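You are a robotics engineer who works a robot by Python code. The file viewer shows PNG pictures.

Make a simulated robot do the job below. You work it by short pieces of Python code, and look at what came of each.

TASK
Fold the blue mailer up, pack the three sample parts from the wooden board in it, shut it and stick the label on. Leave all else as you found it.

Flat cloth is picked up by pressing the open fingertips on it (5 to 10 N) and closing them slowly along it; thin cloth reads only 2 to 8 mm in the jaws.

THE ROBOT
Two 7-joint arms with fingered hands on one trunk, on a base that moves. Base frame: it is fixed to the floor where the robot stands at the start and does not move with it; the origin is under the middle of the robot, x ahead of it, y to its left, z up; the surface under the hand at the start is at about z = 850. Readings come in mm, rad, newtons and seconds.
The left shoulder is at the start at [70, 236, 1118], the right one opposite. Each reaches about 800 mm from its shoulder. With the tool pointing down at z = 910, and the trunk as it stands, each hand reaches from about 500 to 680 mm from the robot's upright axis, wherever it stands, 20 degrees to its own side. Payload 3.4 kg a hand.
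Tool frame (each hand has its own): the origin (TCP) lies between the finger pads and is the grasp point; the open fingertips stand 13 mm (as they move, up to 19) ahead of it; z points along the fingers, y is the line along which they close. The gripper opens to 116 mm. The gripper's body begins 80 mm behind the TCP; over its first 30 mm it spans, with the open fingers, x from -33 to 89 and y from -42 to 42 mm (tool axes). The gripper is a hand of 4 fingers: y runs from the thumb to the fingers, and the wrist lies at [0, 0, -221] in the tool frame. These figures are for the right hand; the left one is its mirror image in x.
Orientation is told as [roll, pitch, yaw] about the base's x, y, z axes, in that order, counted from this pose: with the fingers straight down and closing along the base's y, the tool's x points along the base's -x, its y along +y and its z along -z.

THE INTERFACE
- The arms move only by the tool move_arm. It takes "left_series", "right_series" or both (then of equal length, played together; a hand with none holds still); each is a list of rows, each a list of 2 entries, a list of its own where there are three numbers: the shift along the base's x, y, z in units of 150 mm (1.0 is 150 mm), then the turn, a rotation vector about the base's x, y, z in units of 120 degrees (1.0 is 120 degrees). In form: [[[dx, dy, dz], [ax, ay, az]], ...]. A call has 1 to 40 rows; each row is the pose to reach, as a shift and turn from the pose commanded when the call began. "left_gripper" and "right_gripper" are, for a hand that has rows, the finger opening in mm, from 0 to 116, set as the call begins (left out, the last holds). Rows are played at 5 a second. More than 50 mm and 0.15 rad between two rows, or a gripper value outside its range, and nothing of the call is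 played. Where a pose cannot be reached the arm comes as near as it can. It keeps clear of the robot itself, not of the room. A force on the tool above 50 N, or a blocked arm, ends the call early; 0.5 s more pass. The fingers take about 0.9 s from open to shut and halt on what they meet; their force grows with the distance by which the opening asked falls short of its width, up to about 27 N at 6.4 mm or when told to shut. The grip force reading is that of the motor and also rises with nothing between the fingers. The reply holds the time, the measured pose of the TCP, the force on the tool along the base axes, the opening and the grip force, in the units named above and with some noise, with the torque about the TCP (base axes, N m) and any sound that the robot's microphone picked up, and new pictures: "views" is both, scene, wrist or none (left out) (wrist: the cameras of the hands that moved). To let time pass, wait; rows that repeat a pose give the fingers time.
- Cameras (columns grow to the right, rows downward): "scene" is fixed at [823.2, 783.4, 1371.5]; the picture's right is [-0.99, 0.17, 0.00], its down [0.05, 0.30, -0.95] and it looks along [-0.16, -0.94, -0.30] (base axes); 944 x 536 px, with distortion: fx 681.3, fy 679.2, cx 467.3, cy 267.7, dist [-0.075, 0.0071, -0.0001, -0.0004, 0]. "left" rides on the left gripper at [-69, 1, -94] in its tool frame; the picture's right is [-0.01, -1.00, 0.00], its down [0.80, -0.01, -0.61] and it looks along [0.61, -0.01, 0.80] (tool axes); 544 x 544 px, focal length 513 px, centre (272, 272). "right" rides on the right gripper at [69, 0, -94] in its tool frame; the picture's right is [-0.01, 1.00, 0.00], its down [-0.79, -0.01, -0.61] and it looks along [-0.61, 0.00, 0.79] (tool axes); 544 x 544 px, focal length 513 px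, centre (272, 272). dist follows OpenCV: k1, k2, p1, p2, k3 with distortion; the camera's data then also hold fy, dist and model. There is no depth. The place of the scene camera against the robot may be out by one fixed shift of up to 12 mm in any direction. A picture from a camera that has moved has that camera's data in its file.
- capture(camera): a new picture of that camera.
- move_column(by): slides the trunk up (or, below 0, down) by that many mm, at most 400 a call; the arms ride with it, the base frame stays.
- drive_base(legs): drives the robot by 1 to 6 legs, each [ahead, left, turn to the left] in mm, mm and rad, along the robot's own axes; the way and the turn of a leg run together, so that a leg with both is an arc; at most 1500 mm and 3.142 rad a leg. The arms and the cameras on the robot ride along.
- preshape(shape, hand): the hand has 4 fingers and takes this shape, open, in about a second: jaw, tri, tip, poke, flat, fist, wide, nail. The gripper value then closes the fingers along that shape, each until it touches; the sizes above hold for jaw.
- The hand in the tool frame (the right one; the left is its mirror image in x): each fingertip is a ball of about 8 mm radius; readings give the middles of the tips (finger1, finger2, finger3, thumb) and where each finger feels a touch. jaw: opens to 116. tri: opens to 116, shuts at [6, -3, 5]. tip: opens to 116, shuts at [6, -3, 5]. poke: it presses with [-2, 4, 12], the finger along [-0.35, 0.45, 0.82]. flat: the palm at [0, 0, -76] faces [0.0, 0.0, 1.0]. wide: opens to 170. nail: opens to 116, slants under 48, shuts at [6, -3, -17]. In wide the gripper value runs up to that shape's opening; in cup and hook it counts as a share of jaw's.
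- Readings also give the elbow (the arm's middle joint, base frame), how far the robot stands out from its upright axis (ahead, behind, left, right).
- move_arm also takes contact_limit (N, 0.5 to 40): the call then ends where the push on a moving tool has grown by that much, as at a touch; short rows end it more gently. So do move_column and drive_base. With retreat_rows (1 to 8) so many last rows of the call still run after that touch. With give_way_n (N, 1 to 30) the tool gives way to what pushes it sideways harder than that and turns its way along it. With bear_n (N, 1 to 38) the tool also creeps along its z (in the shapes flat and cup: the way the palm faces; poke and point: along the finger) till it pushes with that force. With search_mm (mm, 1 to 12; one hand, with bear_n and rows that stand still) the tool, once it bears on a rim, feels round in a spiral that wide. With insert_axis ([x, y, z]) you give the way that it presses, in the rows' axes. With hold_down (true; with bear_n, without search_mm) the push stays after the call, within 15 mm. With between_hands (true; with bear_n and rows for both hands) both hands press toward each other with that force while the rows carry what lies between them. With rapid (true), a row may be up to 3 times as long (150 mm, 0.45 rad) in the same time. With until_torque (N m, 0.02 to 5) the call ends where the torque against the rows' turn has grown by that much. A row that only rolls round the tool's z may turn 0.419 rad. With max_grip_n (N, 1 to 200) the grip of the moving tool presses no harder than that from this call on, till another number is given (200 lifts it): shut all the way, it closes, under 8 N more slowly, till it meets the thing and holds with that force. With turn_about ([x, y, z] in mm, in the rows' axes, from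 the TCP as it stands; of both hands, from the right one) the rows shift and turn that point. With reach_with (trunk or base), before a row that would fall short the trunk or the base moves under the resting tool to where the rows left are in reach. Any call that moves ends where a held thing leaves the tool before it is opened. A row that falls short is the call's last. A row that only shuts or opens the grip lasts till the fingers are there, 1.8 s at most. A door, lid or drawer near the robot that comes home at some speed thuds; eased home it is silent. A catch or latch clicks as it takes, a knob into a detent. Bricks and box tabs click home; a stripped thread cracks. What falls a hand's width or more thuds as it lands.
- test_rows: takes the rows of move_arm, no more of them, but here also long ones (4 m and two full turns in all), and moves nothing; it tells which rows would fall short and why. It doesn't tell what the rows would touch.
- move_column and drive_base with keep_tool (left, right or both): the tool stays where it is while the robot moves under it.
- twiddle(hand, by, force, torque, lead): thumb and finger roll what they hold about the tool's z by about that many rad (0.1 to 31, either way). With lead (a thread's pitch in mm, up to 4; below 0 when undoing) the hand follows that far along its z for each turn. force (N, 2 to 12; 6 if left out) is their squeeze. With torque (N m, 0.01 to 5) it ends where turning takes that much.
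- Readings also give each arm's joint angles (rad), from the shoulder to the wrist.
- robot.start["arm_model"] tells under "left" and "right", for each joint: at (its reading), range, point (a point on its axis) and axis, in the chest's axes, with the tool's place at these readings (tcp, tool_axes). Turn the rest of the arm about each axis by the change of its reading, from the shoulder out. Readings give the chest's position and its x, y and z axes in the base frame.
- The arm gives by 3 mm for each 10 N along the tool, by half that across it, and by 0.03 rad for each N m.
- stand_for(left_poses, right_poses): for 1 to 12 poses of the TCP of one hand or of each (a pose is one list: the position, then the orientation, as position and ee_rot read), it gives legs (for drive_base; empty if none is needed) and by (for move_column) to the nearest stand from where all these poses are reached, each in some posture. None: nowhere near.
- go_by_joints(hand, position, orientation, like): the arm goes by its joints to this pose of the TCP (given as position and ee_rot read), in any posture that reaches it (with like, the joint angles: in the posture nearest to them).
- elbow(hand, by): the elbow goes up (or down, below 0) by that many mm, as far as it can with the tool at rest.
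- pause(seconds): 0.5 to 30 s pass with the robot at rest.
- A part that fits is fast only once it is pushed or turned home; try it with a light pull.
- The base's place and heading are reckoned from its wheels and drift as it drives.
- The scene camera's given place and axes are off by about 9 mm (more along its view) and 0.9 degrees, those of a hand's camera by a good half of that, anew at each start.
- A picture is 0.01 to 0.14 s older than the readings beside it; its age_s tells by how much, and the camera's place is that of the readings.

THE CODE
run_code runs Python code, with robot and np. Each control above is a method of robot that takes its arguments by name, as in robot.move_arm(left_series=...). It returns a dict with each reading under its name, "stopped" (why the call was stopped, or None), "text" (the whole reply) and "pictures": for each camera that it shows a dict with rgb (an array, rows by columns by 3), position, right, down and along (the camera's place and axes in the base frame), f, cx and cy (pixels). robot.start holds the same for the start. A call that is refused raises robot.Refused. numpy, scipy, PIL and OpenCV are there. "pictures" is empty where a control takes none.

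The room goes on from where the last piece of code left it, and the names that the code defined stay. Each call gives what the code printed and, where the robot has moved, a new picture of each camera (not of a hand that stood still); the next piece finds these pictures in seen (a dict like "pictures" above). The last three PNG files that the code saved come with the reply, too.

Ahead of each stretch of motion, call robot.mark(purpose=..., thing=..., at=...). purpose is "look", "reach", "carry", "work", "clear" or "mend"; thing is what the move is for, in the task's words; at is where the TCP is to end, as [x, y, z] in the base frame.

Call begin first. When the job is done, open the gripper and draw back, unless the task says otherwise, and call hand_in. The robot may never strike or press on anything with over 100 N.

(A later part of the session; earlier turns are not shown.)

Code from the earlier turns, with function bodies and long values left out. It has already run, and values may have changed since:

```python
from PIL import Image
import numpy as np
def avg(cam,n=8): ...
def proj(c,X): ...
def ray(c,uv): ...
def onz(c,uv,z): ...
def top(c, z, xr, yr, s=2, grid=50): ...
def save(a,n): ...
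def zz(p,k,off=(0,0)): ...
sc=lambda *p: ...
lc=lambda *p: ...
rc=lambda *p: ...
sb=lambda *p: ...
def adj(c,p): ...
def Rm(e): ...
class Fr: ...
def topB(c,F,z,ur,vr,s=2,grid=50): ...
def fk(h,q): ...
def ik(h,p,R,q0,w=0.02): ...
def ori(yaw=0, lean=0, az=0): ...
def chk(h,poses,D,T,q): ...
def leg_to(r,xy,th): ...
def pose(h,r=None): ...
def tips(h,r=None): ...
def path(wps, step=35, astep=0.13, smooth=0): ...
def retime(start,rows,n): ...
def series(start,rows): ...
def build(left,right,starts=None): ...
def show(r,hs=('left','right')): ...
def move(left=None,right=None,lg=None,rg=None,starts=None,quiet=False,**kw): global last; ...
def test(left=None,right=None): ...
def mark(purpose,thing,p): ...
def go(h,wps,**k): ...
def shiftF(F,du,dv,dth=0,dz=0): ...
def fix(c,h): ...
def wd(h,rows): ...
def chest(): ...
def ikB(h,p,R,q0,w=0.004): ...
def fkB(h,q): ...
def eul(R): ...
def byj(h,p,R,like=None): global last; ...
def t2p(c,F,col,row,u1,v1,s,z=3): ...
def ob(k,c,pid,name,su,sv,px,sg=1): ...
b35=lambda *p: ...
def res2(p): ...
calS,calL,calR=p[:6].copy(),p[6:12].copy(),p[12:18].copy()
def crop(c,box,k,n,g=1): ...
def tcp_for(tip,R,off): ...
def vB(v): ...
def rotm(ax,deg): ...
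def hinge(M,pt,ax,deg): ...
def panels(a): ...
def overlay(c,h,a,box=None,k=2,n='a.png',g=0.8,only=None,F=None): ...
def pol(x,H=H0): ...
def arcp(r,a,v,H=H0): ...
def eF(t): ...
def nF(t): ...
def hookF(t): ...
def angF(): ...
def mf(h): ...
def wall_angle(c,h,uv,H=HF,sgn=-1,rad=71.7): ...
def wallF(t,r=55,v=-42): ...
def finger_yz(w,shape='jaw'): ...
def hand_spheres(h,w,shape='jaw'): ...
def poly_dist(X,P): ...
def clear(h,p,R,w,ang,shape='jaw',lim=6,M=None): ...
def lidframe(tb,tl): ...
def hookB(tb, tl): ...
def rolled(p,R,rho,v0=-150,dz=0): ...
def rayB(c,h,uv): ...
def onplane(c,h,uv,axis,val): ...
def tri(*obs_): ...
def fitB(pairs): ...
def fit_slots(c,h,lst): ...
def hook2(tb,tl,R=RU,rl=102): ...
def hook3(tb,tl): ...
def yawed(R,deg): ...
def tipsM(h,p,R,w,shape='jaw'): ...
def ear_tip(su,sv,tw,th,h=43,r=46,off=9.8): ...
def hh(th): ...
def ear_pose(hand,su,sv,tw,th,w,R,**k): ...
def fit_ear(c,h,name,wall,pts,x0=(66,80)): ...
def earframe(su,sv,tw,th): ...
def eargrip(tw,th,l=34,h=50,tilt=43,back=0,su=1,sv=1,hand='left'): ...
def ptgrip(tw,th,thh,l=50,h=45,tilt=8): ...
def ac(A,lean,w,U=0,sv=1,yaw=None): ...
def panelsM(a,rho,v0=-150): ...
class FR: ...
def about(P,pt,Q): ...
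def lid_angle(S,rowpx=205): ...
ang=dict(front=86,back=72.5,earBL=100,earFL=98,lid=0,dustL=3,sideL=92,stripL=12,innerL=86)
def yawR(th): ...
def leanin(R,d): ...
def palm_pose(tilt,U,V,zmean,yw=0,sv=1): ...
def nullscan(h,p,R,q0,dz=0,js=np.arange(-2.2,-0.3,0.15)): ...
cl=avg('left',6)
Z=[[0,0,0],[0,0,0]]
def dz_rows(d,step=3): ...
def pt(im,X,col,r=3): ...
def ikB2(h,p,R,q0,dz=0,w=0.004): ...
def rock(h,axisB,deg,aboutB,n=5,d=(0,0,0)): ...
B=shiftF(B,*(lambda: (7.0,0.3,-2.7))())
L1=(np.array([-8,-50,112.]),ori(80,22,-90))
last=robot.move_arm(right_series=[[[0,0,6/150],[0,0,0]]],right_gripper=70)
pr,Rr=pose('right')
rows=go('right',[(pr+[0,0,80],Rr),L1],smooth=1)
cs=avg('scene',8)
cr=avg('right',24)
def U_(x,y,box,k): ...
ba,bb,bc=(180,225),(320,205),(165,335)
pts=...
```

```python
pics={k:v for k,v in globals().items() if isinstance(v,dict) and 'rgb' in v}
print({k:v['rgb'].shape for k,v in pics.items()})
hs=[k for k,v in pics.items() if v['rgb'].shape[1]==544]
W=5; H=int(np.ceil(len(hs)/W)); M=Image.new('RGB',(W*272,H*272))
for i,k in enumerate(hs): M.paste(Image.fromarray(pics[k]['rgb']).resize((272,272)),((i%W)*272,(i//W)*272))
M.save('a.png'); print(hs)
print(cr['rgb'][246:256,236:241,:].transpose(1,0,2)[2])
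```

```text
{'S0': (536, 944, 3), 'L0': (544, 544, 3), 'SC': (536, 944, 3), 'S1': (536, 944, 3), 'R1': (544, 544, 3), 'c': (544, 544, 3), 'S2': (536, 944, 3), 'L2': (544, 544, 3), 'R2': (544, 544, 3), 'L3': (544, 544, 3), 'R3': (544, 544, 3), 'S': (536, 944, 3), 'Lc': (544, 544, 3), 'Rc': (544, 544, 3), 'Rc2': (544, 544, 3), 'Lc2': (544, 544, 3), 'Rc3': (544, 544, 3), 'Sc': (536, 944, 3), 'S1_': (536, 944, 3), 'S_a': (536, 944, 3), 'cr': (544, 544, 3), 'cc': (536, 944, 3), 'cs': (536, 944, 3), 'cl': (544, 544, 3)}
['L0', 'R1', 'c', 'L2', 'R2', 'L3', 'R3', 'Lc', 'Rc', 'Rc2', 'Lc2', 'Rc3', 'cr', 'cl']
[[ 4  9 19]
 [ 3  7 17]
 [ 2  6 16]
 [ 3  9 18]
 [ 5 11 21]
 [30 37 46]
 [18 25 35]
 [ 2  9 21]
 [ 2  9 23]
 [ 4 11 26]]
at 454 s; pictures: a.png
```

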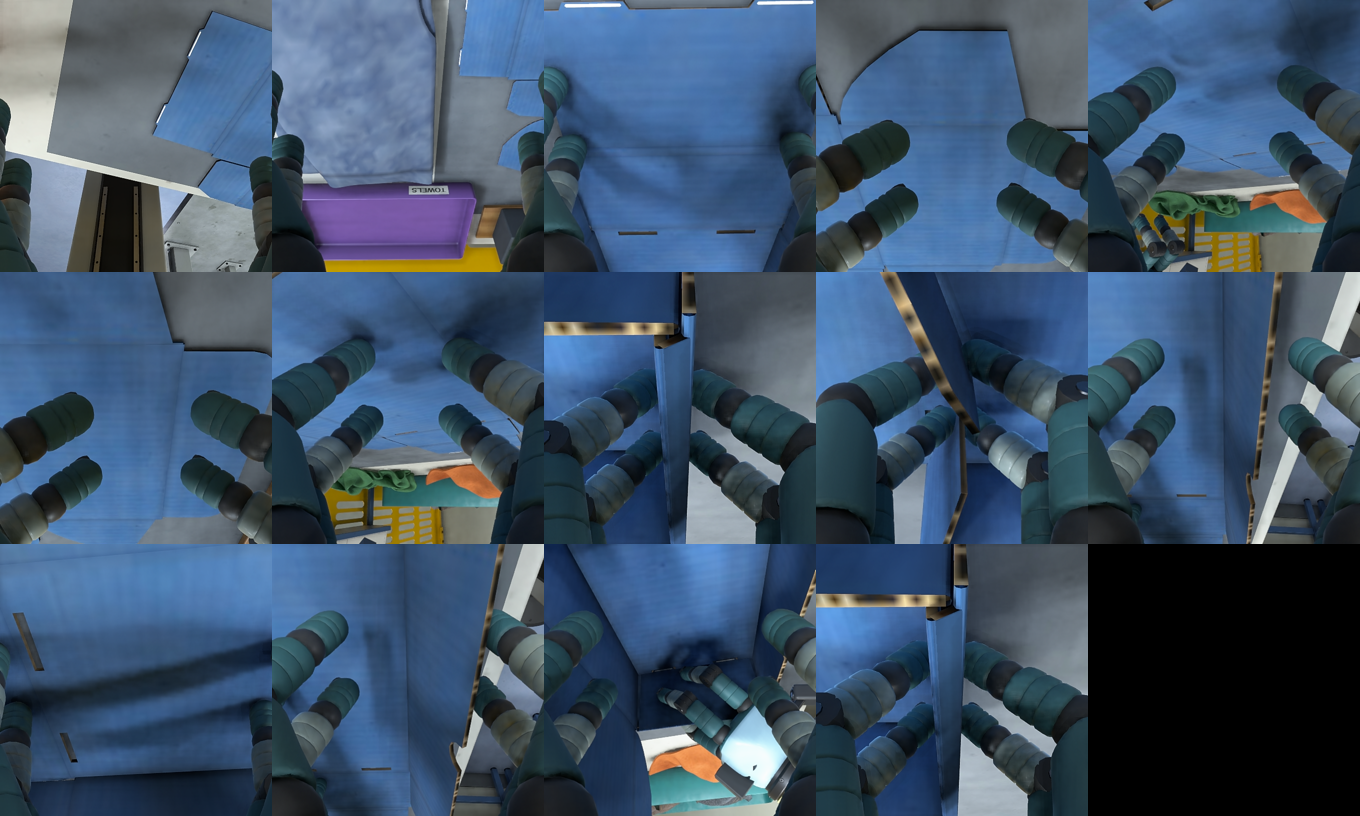

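```python
crop(pics['c'],(10,0,200,50),5.5,'a.png',0.8); crop(pics['c'],(130,440,250,490),8,'b.png',0.8); crop(pics['L0'],(290,40,440,260),4,'c.png',0.8)
```

```text
at 454 s; pictures: a.png, b.png, c.png
```

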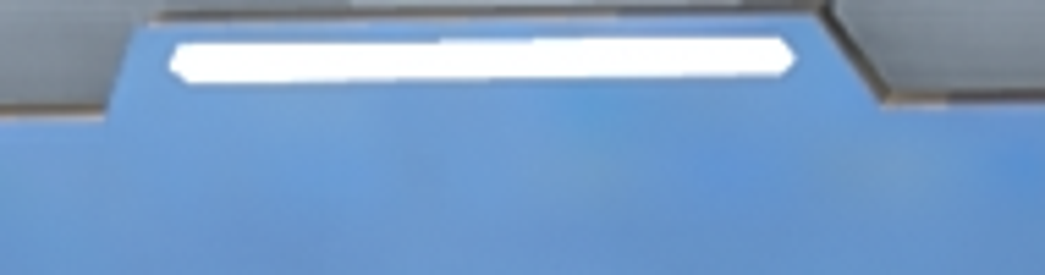

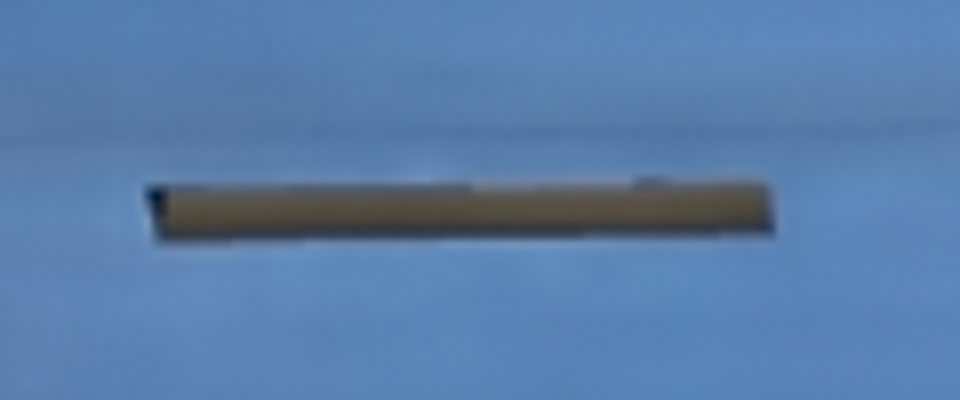

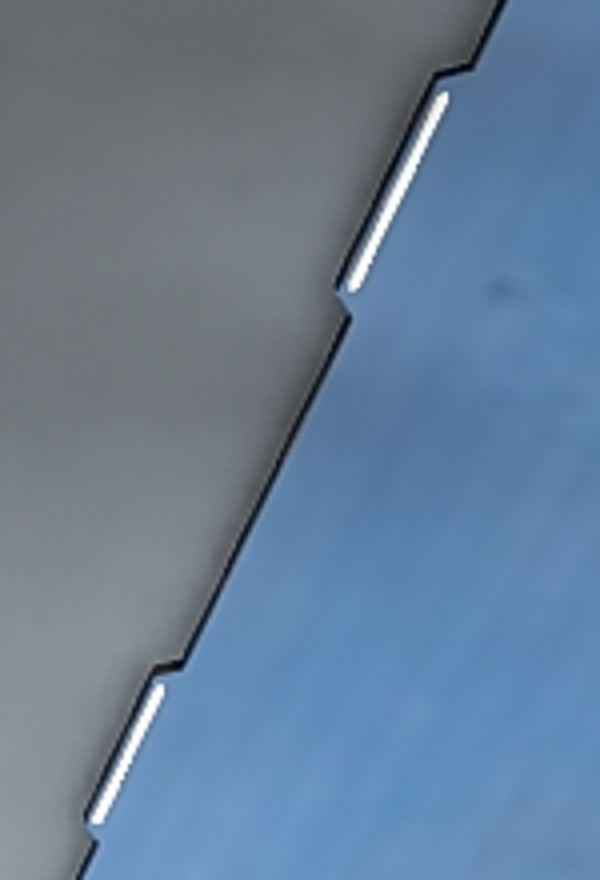

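```python
def stripe(c,cols=((222,252),(346,378)),rows_=((240,262),(222,244))):
    out=[]
    for (x0,x1),(y0,y1) in zip(cols,rows_):
        g=c['rgb'][y0:y1,x0:x1,0].astype(float); g=np.clip(g-np.median(g,0)-0.35*(g.max(0)-np.median(g,0)),0,None)
        yy=(g*np.arange(y0,y1)[:,None]).sum(0)/g.sum(0).clip(1e-6); out.append((round(float(np.mean(yy)),2),round(float(g.sum(0).mean()),1)))
    return out
crA=cr; print(stripe(crA))
mark('work','blue mailer: seat the left tabs',pose('left')[0])
tp=tips('left'); rows=rock('left',(0,-1,0),-4.5,(tp[0]+tp[3])/2,3,d=(0,0,5))
last=robot.move_arm(left_series=rows+[rows[-1]]); show(last,['left']); print(tips('left').round(1),np.array(last['left_torque'])@B.R)
cr=avg('right',24); print(stripe(cr))
def tabs_pic(cs_,n='a.png'):
    M=Image.new('RGB',(1320,360*len(cs_)))
    for i,c in enumerate(cs_):
        a=Image.fromarray(np.clip((c['rgb']/255.)**0.5*255,0,255).astype(np.uint8))
        M.paste(a.crop((180,225,290,285)).resize((660,360),Image.BICUBIC),(0,360*i)); M.paste(a.crop((320,205,430,265)).resize((660,360),Image.BICUBIC),(660,360*i))
    M.save(n)
tabs_pic([crA,cr])
```

```text
[(251.56, 27.8), (232.58, 55.2)]
t 455.3 stopped None
  left [ 15.7 110.9  30.6] z [ 0.66  0.02 -0.75] y [ 0.   -1.   -0.03] F [ 1.  -0.9 17.7] w 9.7 g 27.0 q [ 1.    0.88 -1.27  2.48 -2.64  1.66  2.91]
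  | left_touch: [[-19.9, 6.2, 2.0], [19.4, 6.5, 2.9], [19.3, -3.6, 2.6], [-19.3, -3.1, 2.7]]
  | left joints allow a turn about the tool's z of: [6.283, -0.349]
  | stops so far: 1, the hardest at 54 N
[[  2.9 100.3  15.9]
 [ 32.4 100.8  40.2]
 [ 32.1 118.1  41.7]
 [  3.5 118.9  16.4]] [-0.03218048  0.42256883 -0.21      ]
[(249.39, 30.5), (231.21, 60.3)]
at 455 s; pictures: scene, a.png
```

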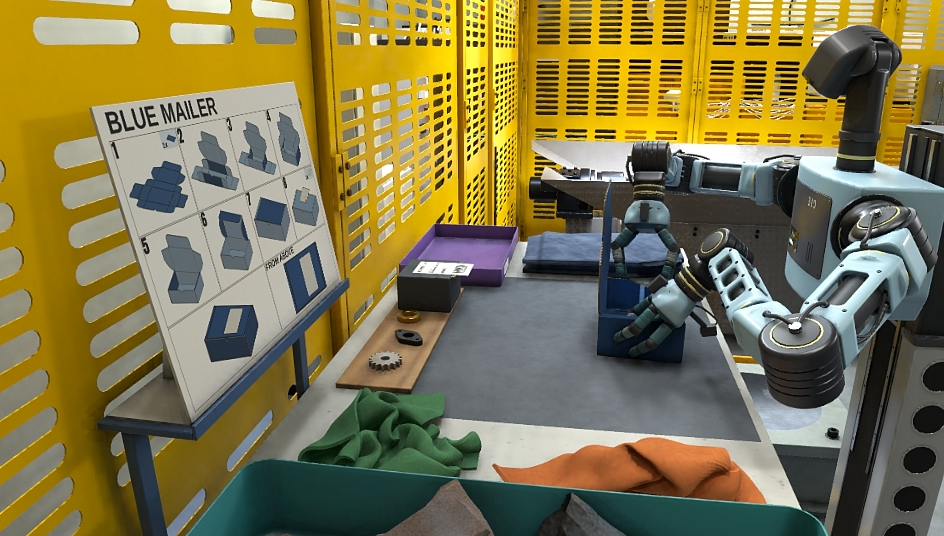

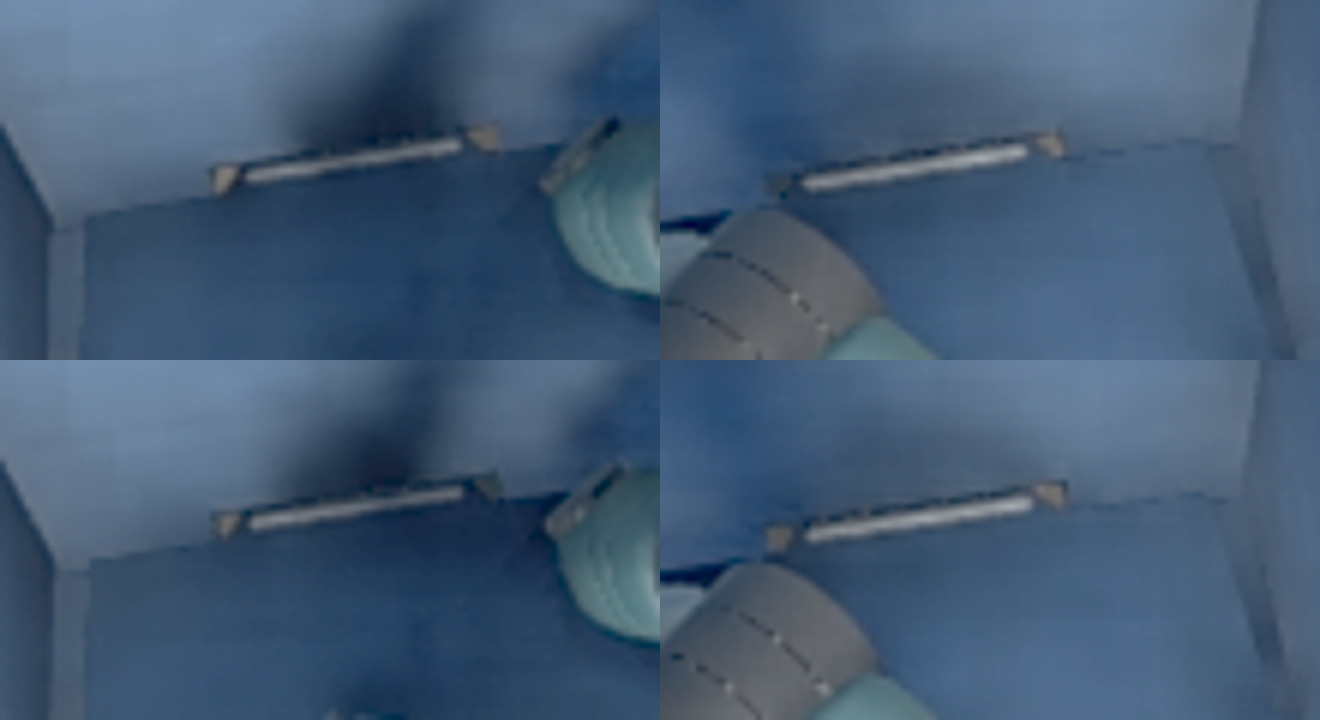

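```python
c0=pics['c']
def pl(c,h,uvs): return onplane(c,h,uvs,2,2.2)[:,:2]
for h in ('right',):
    o,d=rayB(c0,h,[(190,466)]); print(o,d)
    bx=(130,440); P=pl(c0,h,[U_(150,187,bx,8),U_(770,181,bx,8),U_(160,240,bx,8),U_(775,236,bx,8),U_(460,136,bx,8)])
    u=(P[1]-P[0])/np.linalg.norm(P[1]-P[0]); n=np.array([-u[1],u[0]]); print(((P-P[0])@np.c_[u,n]).round(2))
    bx=(10,0); P=pl(c0,h,[U_(105,112,bx,5.5),U_(885,97,bx,5.5),U_(145,22,bx,5.5),U_(820,14,bx,5.5),U_(180,44,bx,5.5),U_(180,84,bx,5.5),U_(790,38,bx,5.5)])
    u=(P[1]-P[0])/np.linalg.norm(P[1]-P[0]); n=np.array([-u[1],u[0]]); print(((P-P[0])@np.c_[u,n]).round(2))
crop(c0,(0,0,544,544),1.8,'a.png',0.8)
crop(pics['Rc2'],(0,0,544,544),1.8,'b.png',0.6)
crop(pics['Lc2'],(0,100,200,460),2.8,'c.png',0.6)
```

```text
[ -47.403503   -276.69949063  114.84266386] [[ 0.09306811  0.8488979  -0.52029864]]
[[ 0.    0.  ]
 [30.03 -0.  ]
 [-0.23 -4.6 ]
 [29.97 -4.77]
 [15.46  4.05]]
[[ 0.    0.  ]
 [28.48  0.  ]
 [ 2.33  2.91]
 [26.53  2.75]
 [ 3.38  2.18]
 [ 3.    0.88]
 [25.33  1.99]]
at 455 s; pictures: a.png, b.png, c.png
```

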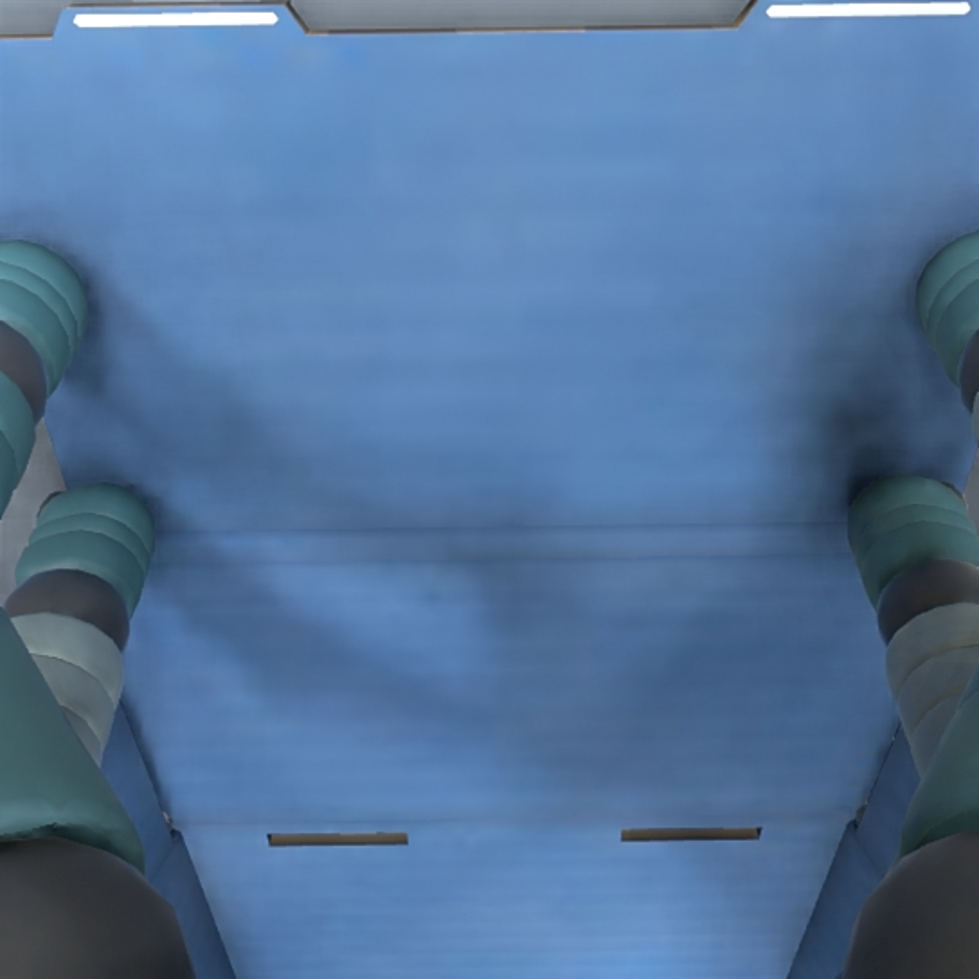

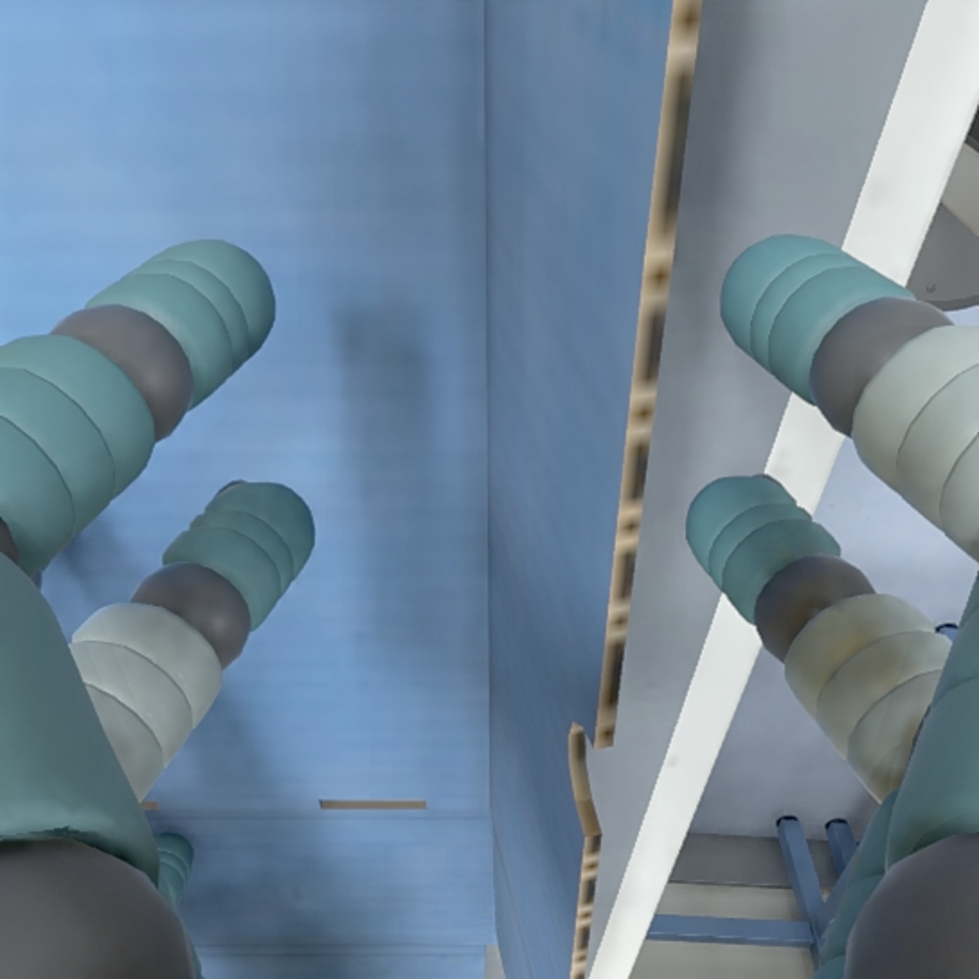

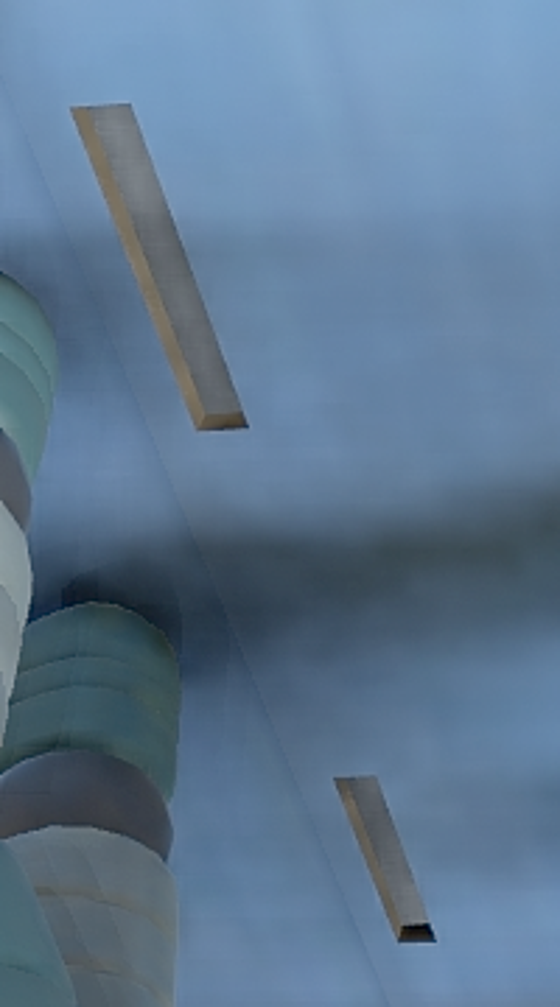

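```python
tp=tips('left')
for deg,d in ((6,(0,0,-9)),(7,(0,0,-8)),(7,(3,0,-8))):
    rows=rock('left',(0,-1,0),deg,(tp[0]+tp[3])/2,6,d=d)
    print(deg,d,robot.test_rows(left_series=rows)['text'].split('\n')[0])
def rim(c):
    # dark line of the slot's near rim relative to the stripe: profile across the front slot
    im=c['rgb'].astype(float); xs=np.arange(350,374); out=[]
    prof=np.zeros(41)
    g=im[222:244,:,0]
    yc=[ (np.clip(g[:,x]-np.median(g[:,x])-0.35*(g[:,x].max()-np.median(g[:,x])),0,None)*np.arange(222,244)).sum()/np.clip(g[:,x]-np.median(g[:,x])-0.35*(g[:,x].max()-np.median(g[:,x])),0,None).sum() for x in xs]
    a,b=np.polyfit(xs,yc,1)
    from scipy.ndimage import map_coordinates
    ss=np.arange(-7,5.1,0.5)
    return np.array([[map_coordinates(im[:,:,ch],[a*xs+b+s,xs],order=1).mean() for s in ss] for ch in (0,2)]).round(0).astype(int)
print(rim(crA)); print(rim(cr))
```

```text
6 (0, 0, -9) every row is in reach
7 (0, 0, -8) every row is in reach
7 (3, 0, -8) every row is in reach
[[18 18 18 18 18 18 19 18 14 10 12 24 42 61 71 61 41 24 14 11 11 11 11 11 11]
 [49 49 49 48 48 48 47 44 38 31 30 39 56 74 85 77 59 45 38 38 40 41 42 42 42]]
[[18 18 18 18 18 18 19 18 13 10 13 26 45 65 75 66 44 26 16 12 12 13 13 13 12]
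 [51 50 50 49 48 48 47 43 36 30 30 41 58 78 89 82 63 48 41 40 43 45 45 46 46]]
at 455 s; pictures: scene
```

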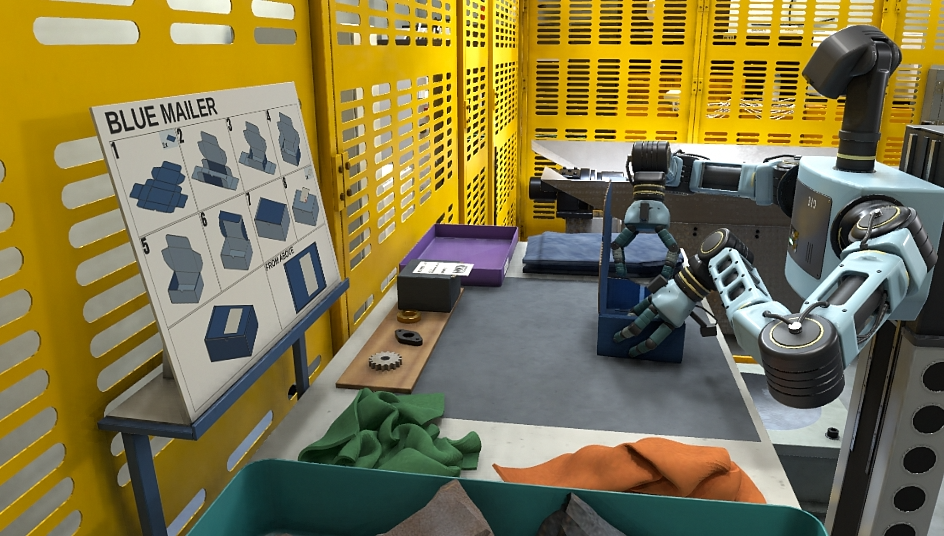

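```python
rows=rock('left',(0,-1,0),6.5,(tp[0]+tp[3])/2,6,d=(0,0,-8))
last=robot.move_arm(left_series=[Z,Z]+rows+[rows[-1]]*3,left_gripper=0,max_grip_n=7,contact_limit=26); show(last,['left']); print(tips('left').round(1),np.array(last['left_torque'])@B.R)
crB=cr; cr=avg('right',24); print(stripe(cr)); print(rim(cr)); tabs_pic([crB,cr])
```

```text
t 457.7 stopped None
  left [ 14.8 110.9  36.5] z [ 0.71  0.02 -0.7 ] y [ 0.   -1.   -0.03] F [-5.5  2.5 35.7] w 8.9 g 7.0 q [ 1.03  0.9  -1.34  2.51 -2.72  1.63  2.96]
  | left_mean force: [-2.1, 4.02, 36.23]
  | left_touch: [[-18.9, 5.4, 2.6], [18.6, 5.9, 3.7], [19.2, -3.0, 3.0], [-19.0, -3.2, 4.3]]
  | right_mean force: [0.14, 0.23, -0.04]
  | left joints allow a turn about the tool's z of: [6.283, 0.0]
  | stops so far: 1, the hardest at 54 N
[[  3.4  99.6  21.4]
 [ 30.9  98.9  46.4]
 [ 30.4 118.9  47.2]
 [  3.6 120.   19.8]] [-0.10572629  3.4578927  -0.15      ]
[(252.81, 34.3), (231.72, 57.5)]
[[17 17 17 17 17 17 18 17 14  9 11 24 43 63 73 64 43 25 15 11 11 12 12 12 12]
 [48 48 48 47 47 46 46 44 38 31 30 41 58 77 87 79 61 46 39 38 40 42 43 43 43]]
at 458 s; pictures: scene, left, a.png
```

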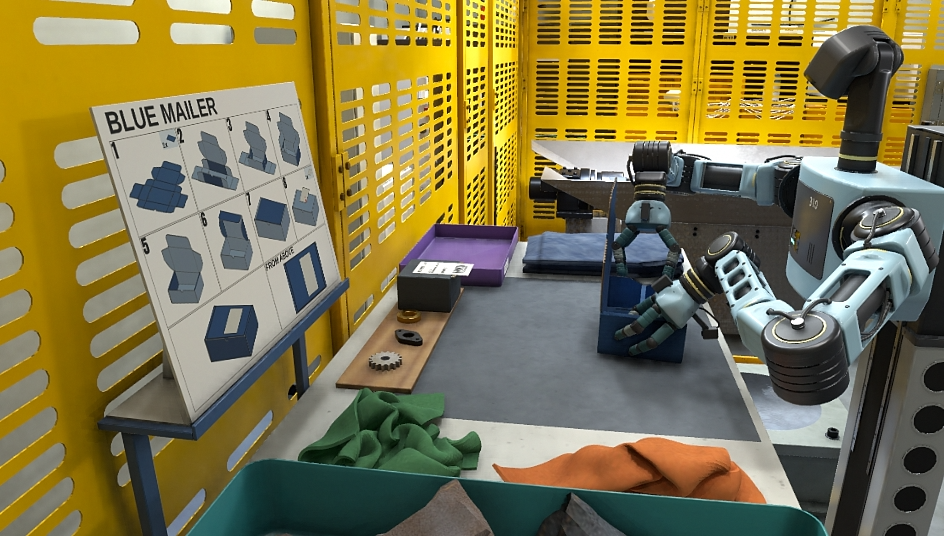

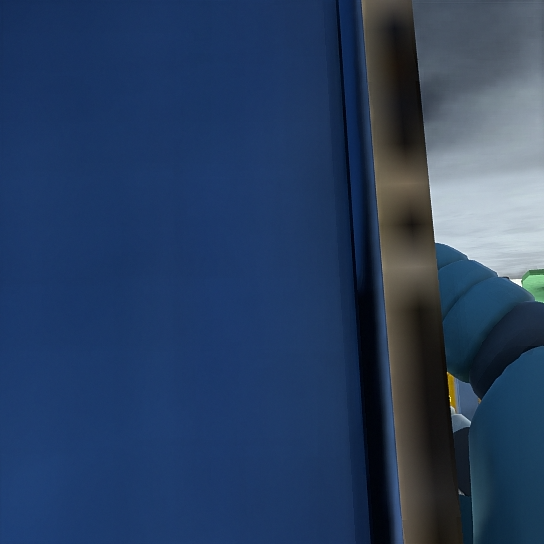

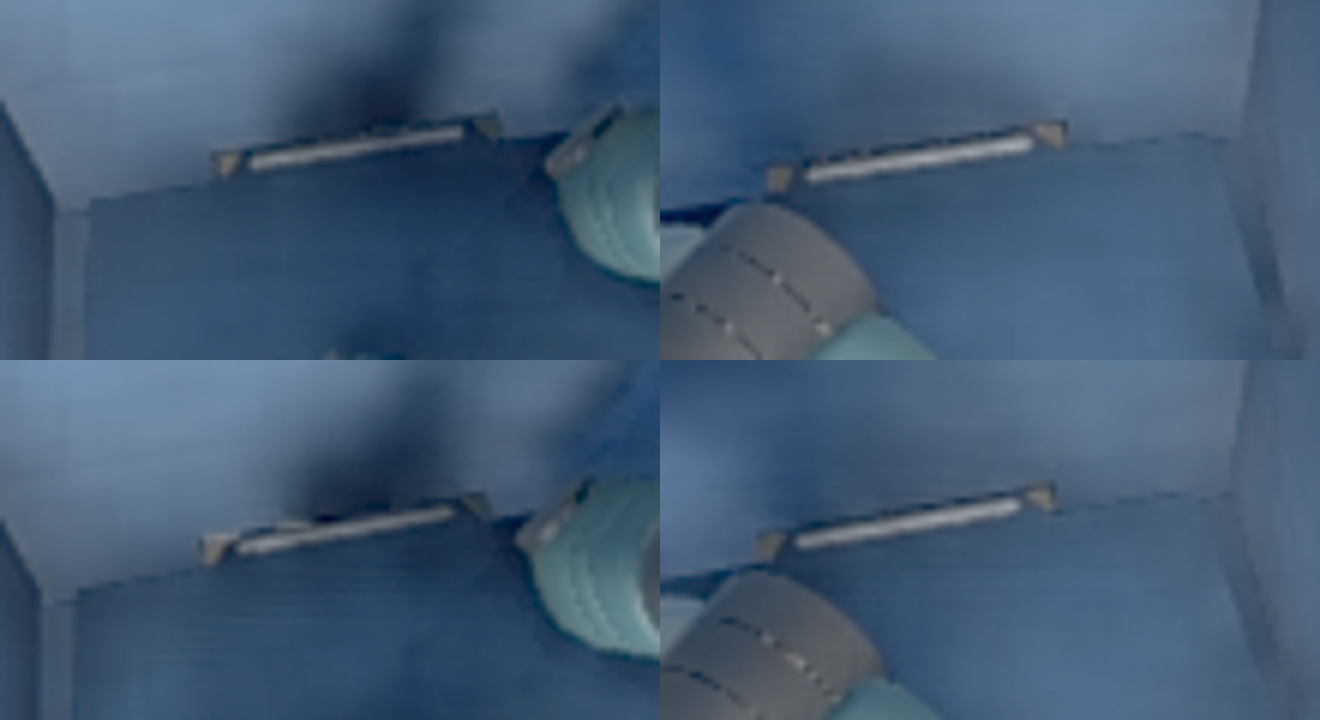

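```python
def hh(pl_,Rl,wl,pr_,Rr_,wr):
    n1,C1,r1=hand_spheres('left',wl); n2,C2,r2=hand_spheres('right',wr)
    X1=np.array(pl_)+C1@Rl.T; X2=np.array(pr_)+C2@Rr_.T
    D=np.linalg.norm(X1[:,None]-X2[None],axis=2)-r1[:,None]-r2[None]
    i,j=np.unravel_index(D.argmin(),D.shape); return round(float(D.min()),1),n1[i],n2[j]
pl_,Rl=pose('left'); n2,C2,r2=hand_spheres('right',0); n1,C1,r1=hand_spheres('left',6); X1=pl_+C1@Rl.T
TI=[i for i,n in enumerate(n2) if n.endswith('t') and len(n)==3]
res=[]
for yaw in range(-30,121,15):
  for lean in range(10,61,10):
    for az in range(-150,-59,15):
      R=ori(yaw,lean,az); Y=C2@R.T
      for ti in TI:
        for U in (30,40,50,58):
            p=np.array([U,106.5,86.])-Y[ti]; X=p+Y
            lid=(71-X[:,0]-r2)[(X[:,1]<175)&(X[:,2]<290)].min()
            if lid<2: continue
            o=np.ones(len(X),bool); o[ti]=False
            dw=np.hypot(np.clip(np.abs(X[:,1]-110.2)-4.4,0,None),np.clip(X[:,2]-77,0,None))-r2
            o&=np.array([not n.startswith(n2[ti][:2]) for n in n2])
            if dw[o].min()<2.5: continue
            d=(np.linalg.norm(X1[:,None]-X[None],axis=2)-r1[:,None]-r2[None]).min()
            res.append((min(d,lid+4),d,lid,dw[o].min(),yaw,lean,az,n2[ti],U))
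res.sort(reverse=True)
for r in res[:25]: print(np.round(r[:4],1),r[4:])
```

```text
[-2.7 -2.7  2.2 11. ] (15, 60, -120, 'tht', 30)
[-5.3 -5.3  4.6  2.8] (-15, 10, -90, 'f3t', 30)
[-6.1 -6.1  3.8  3.8] (15, 10, -75, 'f3t', 30)
[-6.7 -6.7  4.8  4.7] (-30, 10, -90, 'f3t', 30)
[-6.8 -6.8  4.8  6.6] (-30, 20, -90, 'f3t', 30)
[-7.8 -7.8  4.6  4.4] (-15, 20, -90, 'f3t', 30)
[-8.2 -8.2  3.4  5.3] (-30, 10, -60, 'f2t', 30)
[-8.2 -8.2  2.8  2.8] (-30, 20, -90, 'f2t', 40)
[-8.4 -8.4  3.1  5.3] (30, 60, -135, 'tht', 40)
[-8.6 -8.6  3.4  5.3] (-30, 20, -120, 'f3t', 40)
[-8.8 -8.8  2.3  7.9] (90, 30, -150, 'f1t', 30)
[-8.8 -8.8  3.6  4.9] (30, 60, -135, 'f1t', 30)
[-9.1 -9.1  3.2  4.7] (30, 10, -60, 'f3t', 30)
[-9.3 -9.3  4.1  4.9] (30, 20, -135, 'f2t', 40)
[-9.4 -9.4  7.2  4.9] (-30, 10, -105, 'f3t', 30)
[-9.8 -9.8  6.7  3.8] (30, 20, -150, 'f2t', 40)
[-10.  -10.    3.7   5.5] (15, 40, -150, 'tht', 30)
[-10.1 -10.1   4.8   8.4] (-30, 30, -90, 'f3t', 30)
[-10.3 -10.3   4.5  11.2] (0, 60, -135, 'tht', 30)
[-10.4 -10.4   8.    3.7] (-30, 10, -75, 'f2t', 30)
[-10.5 -10.5   9.5   7.1] (-30, 20, -105, 'f3t', 30)
[-10.7 -10.7   3.8   7.9] (30, 50, -150, 'f1t', 30)
[-10.7 -10.7   4.8   6.5] (30, 10, -90, 'f2t', 30)
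[-10.8 -10.8   6.9   6.8] (30, 10, -105, 'f2t', 30)
[-10.8 -10.8   4.8  10.1] (-30, 40, -90, 'f3t', 30)
at 458 s; pictures: none, as the robot has not moved
```

```python
print(calL,calR)
o,d=rayB(cl,'left',[(272,272),(300.6,138.9)]); print(o,d, cl['f'],cl['cx'],cl['cy'])
print(B.b(cl['position']),np.array(cl['along'])@B.R)
cl2=avg('left',6); o,d=rayB(cl2,'left',[(272,272)]); print(o,d); p,R=pose('left'); print((o-p)@R)
crop(cr,(400,240,544,400),6,'a.png',0.6)
cs=avg('scene',24); crop(cs,(655,290,725,350),14,'b.png',0.5)
```

```text
[-2.44555865 -9.30763263 -3.83914166 -0.00256139  0.00044134  0.01499967] [-2.26876645  2.226819   -5.78702283 -0.00611645 -0.00102481  0.00157677]
[-110.01127718  104.30397626  124.3501697 ] [[ 0.70505119  0.04794826 -0.70753359]
 [ 0.50141071  0.09367075 -0.86012388]] 513.3 272.0 272.0
[-100.87260957  107.30715834  128.2       ] [ 0.70321804  0.04741924 -0.7093    ]
[-104.72459634  107.49062873   43.99174535] [[ 0.99220254  0.01402154 -0.12384471]]
[-78.69353992   2.92377759 -90.28811243]
at 458 s; pictures: a.png, b.png
```

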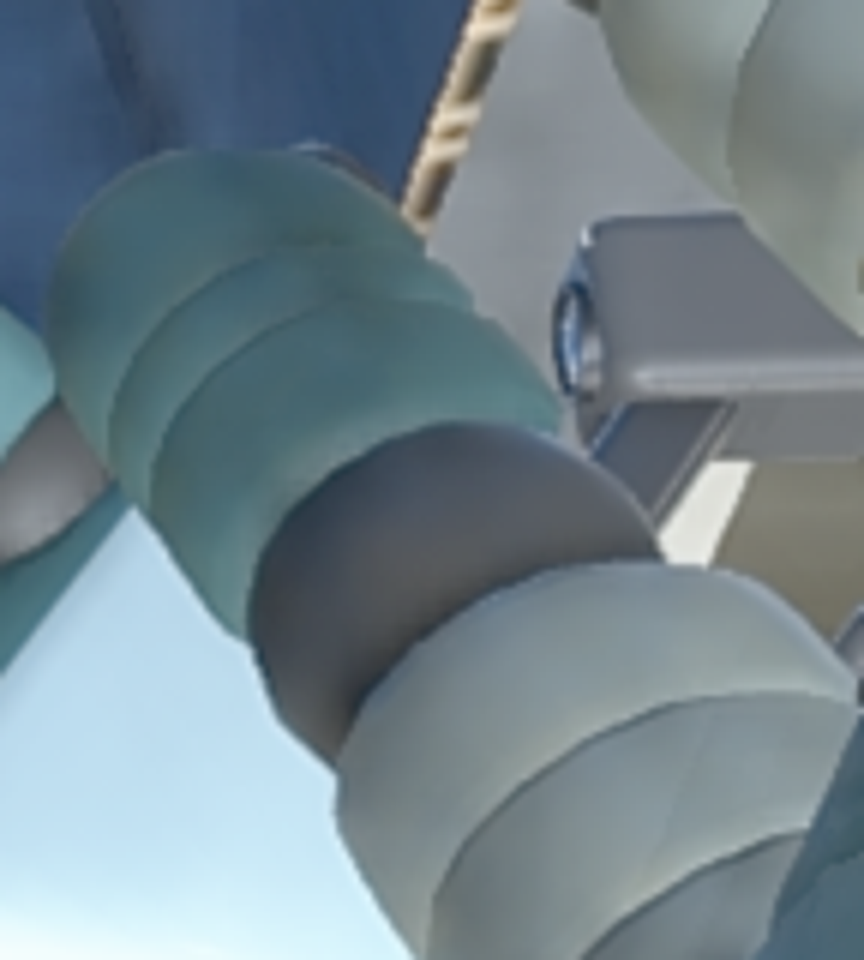

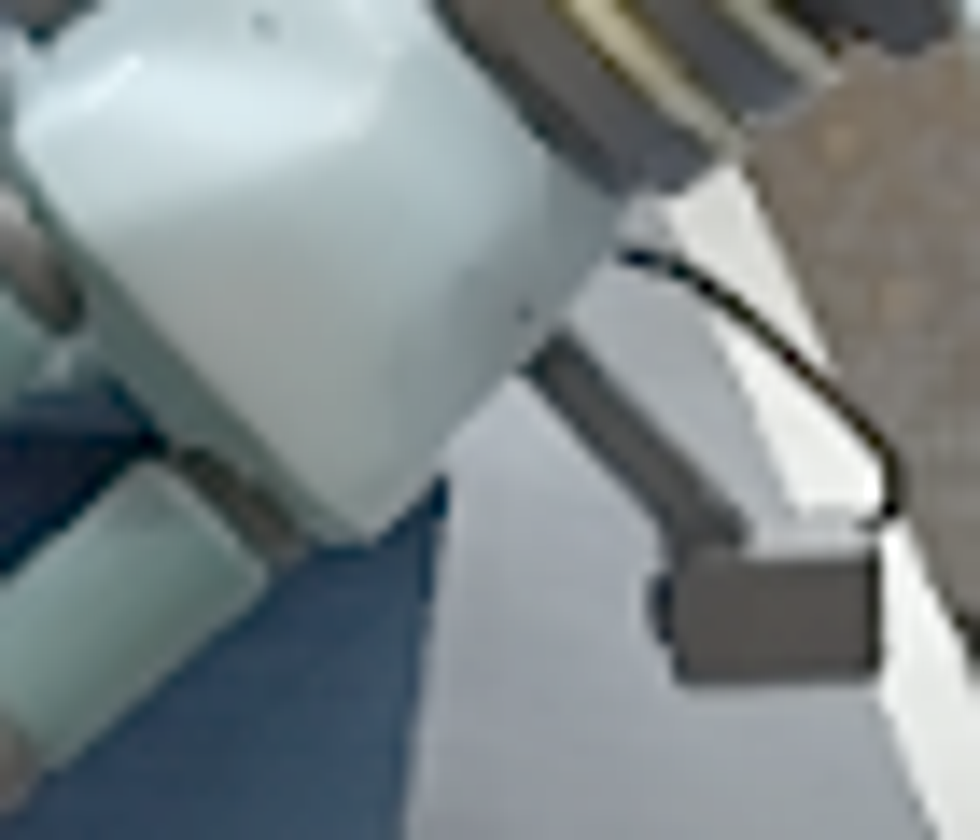

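```python
ang.update(earFR=86,earBR=86,front=89,back=89,stripL=70,innerL=110)
H1=(np.array([-3,-8,26.]),ori(88,12,-90))
rowsR=go('right',[(np.array([-3,-14,85.]),ori(88,14,-90)),H1],smooth=1)
test(None,rowsR)
for p,R in rowsR+[(H1[0]-[0,0,7],H1[1])]: print(p.round(),clear('right',p,R,30,ang,lim=8),hh(pl_,Rl,6,p,R,30))
for U0 in (10,20,30):
    rows=go('left',[palm_pose(45,U0,110.3,78,0),palm_pose(45,U0,110.3,58,0)]); print(U0,robot.test_rows(**build(rows,None))['text'].split('\n')[0])
```

```text
TEST every row is in reach
right fingertips at the last pose, as now bent (base frame): [[261.0, -334.0, 869.0], [278.0, -301.0, 876.0], [356.0, -338.0, 876.0], [340.0, -372.0, 868.0]]
[ -6. -31.  96.] {} (66.2, 'f2p', 'f3t')
[ -4. -17.  79.] {} (48.0, 'f2p', 'f3t')
[ -3. -11.  54.] {} (39.2, 'f1p', 'f2t')
[-3. -8. 26.] {'tht/base': 5.7, 'f1t/base': 6.0, 'f1p/front': 6.6, 'f1l/front': 7.1} (38.8, 'f1p', 'f2l')
[-3. -8. 19.] {'tht/base': -1.3, 'f1t/base': -1.0, 'tht/table': 2.0, 'f1t/table': 2.3, 'thl/base': 4.4, 'f1l/base': 4.8, 'f1p/front': 6.4, 'f3t/base': 6.6, 'f2t/base': 6.9, 'f1l/front': 6.9, 'thl/table': 7.7, 'f2p/front': 7.9} (40.3, 'f1p', 'f2l')
10 left hand would fall short: row 1, 2 (row 1: joint 4, 5, 7 at its end (1 is at the shoulder); short by 33.0 mm and 0.017 rad; the last pose is in reach with the trunk moved by 50.0 mm; with reach_with the robot looks for a place from which the rows are in reach)
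20 left hand would fall short: row 1, 2 (row 1: joint 4, 5, 7 at its end (1 is at the shoulder); short by 33.0 mm and 0.017 rad; the last pose is in reach with the trunk moved by 50.0 mm; with reach_with the robot looks for a place from which the rows are in reach)
30 left hand would fall short: row 1 (row 1: joint 4, 5, 7 at its end (1 is at the shoulder); short by 33.0 mm and 0.017 rad; another posture of the arm reaches the last pose; with reach_with the robot looks for a place from which the rows are in reach)
at 458 s; pictures: scene
```

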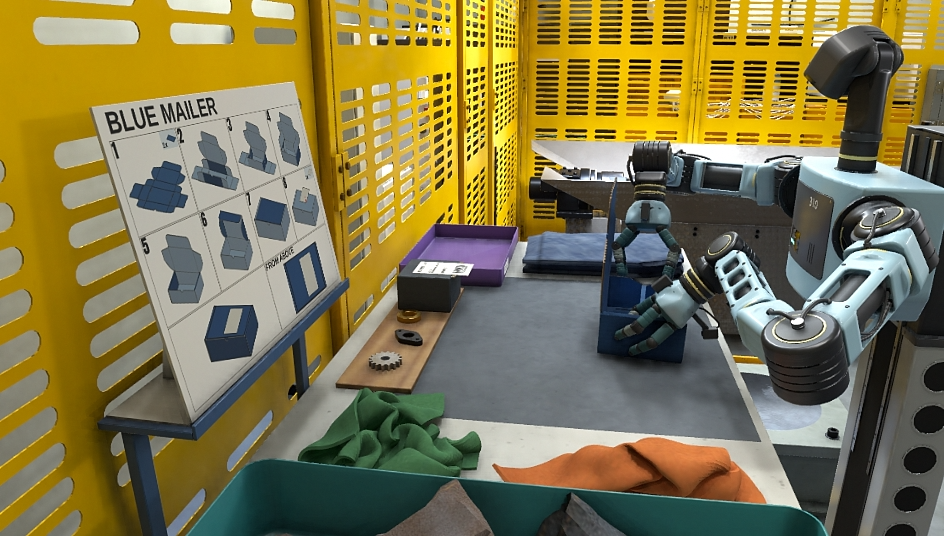

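```python
q0=last['left_joint angles']
for dz in (0,40):
  for tilt in (40,45,50):
    s=''
    for U0 in (10,25,40):
        for zm in (78,60):
            q,e=ikB2('left',*palm_pose(tilt,U0,110.3,zm,0),q0,dz); s+=' | U%d z%d e%.1f q4 %.2f'%(U0,zm,e,q[3])
    print(dz,tilt,s)
```

```text
0 40  | U10 z78 e4.8 q4 2.49 | U10 z60 e4.5 q4 2.49 | U25 z78 e0.0 q4 2.46 | U25 z60 e0.0 q4 2.46 | U40 z78 e0.0 q4 2.41 | U40 z60 e0.0 q4 2.41
0 45  | U10 z78 e15.0 q4 2.49 | U10 z60 e14.1 q4 2.49 | U25 z78 e4.5 q4 2.49 | U25 z60 e3.3 q4 2.49 | U40 z78 e0.0 q4 2.46 | U40 z60 e0.0 q4 2.46
0 50  | U10 z78 e24.2 q4 2.49 | U10 z60 e22.5 q4 2.49 | U25 z78 e13.6 q4 2.49 | U25 z60 e11.6 q4 2.49 | U40 z78 e2.5 q4 2.49 | U40 z60 e0.3 q4 2.49
40 40  | U10 z78 e2.6 q4 2.49 | U10 z60 e0.0 q4 2.49 | U25 z78 e0.0 q4 2.45 | U25 z60 e0.0 q4 2.44 | U40 z78 e0.0 q4 2.40 | U40 z60 e0.0 q4 2.39
40 45  | U10 z78 e11.4 q4 2.49 | U10 z60 e7.7 q4 2.49 | U25 z78 e0.3 q4 2.49 | U25 z60 e0.0 q4 2.48 | U40 z78 e0.0 q4 2.44 | U40 z60 e0.0 q4 2.43
40 50  | U10 z78 e18.6 q4 2.49 | U10 z60 e14.8 q4 2.49 | U25 z78 e7.5 q4 2.49 | U25 z60 e5.2 q4 2.49 | U40 z78 e0.0 q4 2.48 | U40 z60 e2.1 q4 2.45
at 458 s; pictures: none, as the robot has not moved
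```

```python
mark('reach','blue mailer: hold its floor down',H1[0])
move(None,rowsR,rg=30)
last=robot.move_arm(right_series=[Z]*4,bear_n=14,insert_axis=vB((0,0,-1)),hold_down=True); show(last); print(tips('right').round(1))
crC=cr; cr=avg('right',24); crop(cr,(0,0,544,544),1.8,'a.png',0.6)
```

```text
t 459.7 stopped None
  right [-1.7 -8.8 26.2] z [ 0.    0.2  -0.98] y [-1.    0.03  0.01] F [-1.  -0.3  0.2] w 29.6 g 0.0 q [ 1.45  0.47 -1.47  1.9   1.5  -1.45 -1.62]
  | left_touch: [[-18.3, 6.0, 3.5], [19.0, 6.8, 3.9], [19.1, -3.8, 2.8], [-19.0, -2.9, 3.9]]
  | right joints allow a turn about the tool's z of: [4.712, -1.396]
  | stops so far: 1, the hardest at 54 N
t 460.6 stopped None
  left [ 18.1 111.1  35.9] z [ 0.71  0.03 -0.7 ] y [ 0.01 -1.   -0.03] F [ 0.7  1.1 33.4] w 8.6 g 7.1 q [ 1.06  0.9  -1.36  2.5  -2.71  1.63  2.97]
  right [-0.2 -7.7 21.1] z [ 0.01  0.2  -0.98] y [-1.    0.03  0.  ] F [-0.1  1.  11.5] w 30.1 g 0.1 q [ 1.44  0.46 -1.48  1.89  1.48 -1.44 -1.62]
  | left_mean force: [-0.8, 1.26, 33.54]
  | left_touch: [[-18.7, 6.8, 3.1], [19.6, 7.3, 4.8], [19.5, -2.8, 2.4], [-18.8, -3.0, 2.8]]
  | right_mean force: [-0.16, 0.08, 5.55]
  | right_still pressing with: 14
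  | right_touch: [[22.9, 25.2, 14.2], -, -, [24.3, -23.8, 12.5]]
  | right joints allow a turn about the tool's z of: [4.712, -1.396]
  | stops so far: 1, the hardest at 54 N
[[-23.4 -25.1  14.1]
 [-22.   13.3  19.8]
 [ 23.8  10.6  21. ]
 [ 21.3 -25.8  12.4]]
at 461 s; pictures: scene, right, a.png
```

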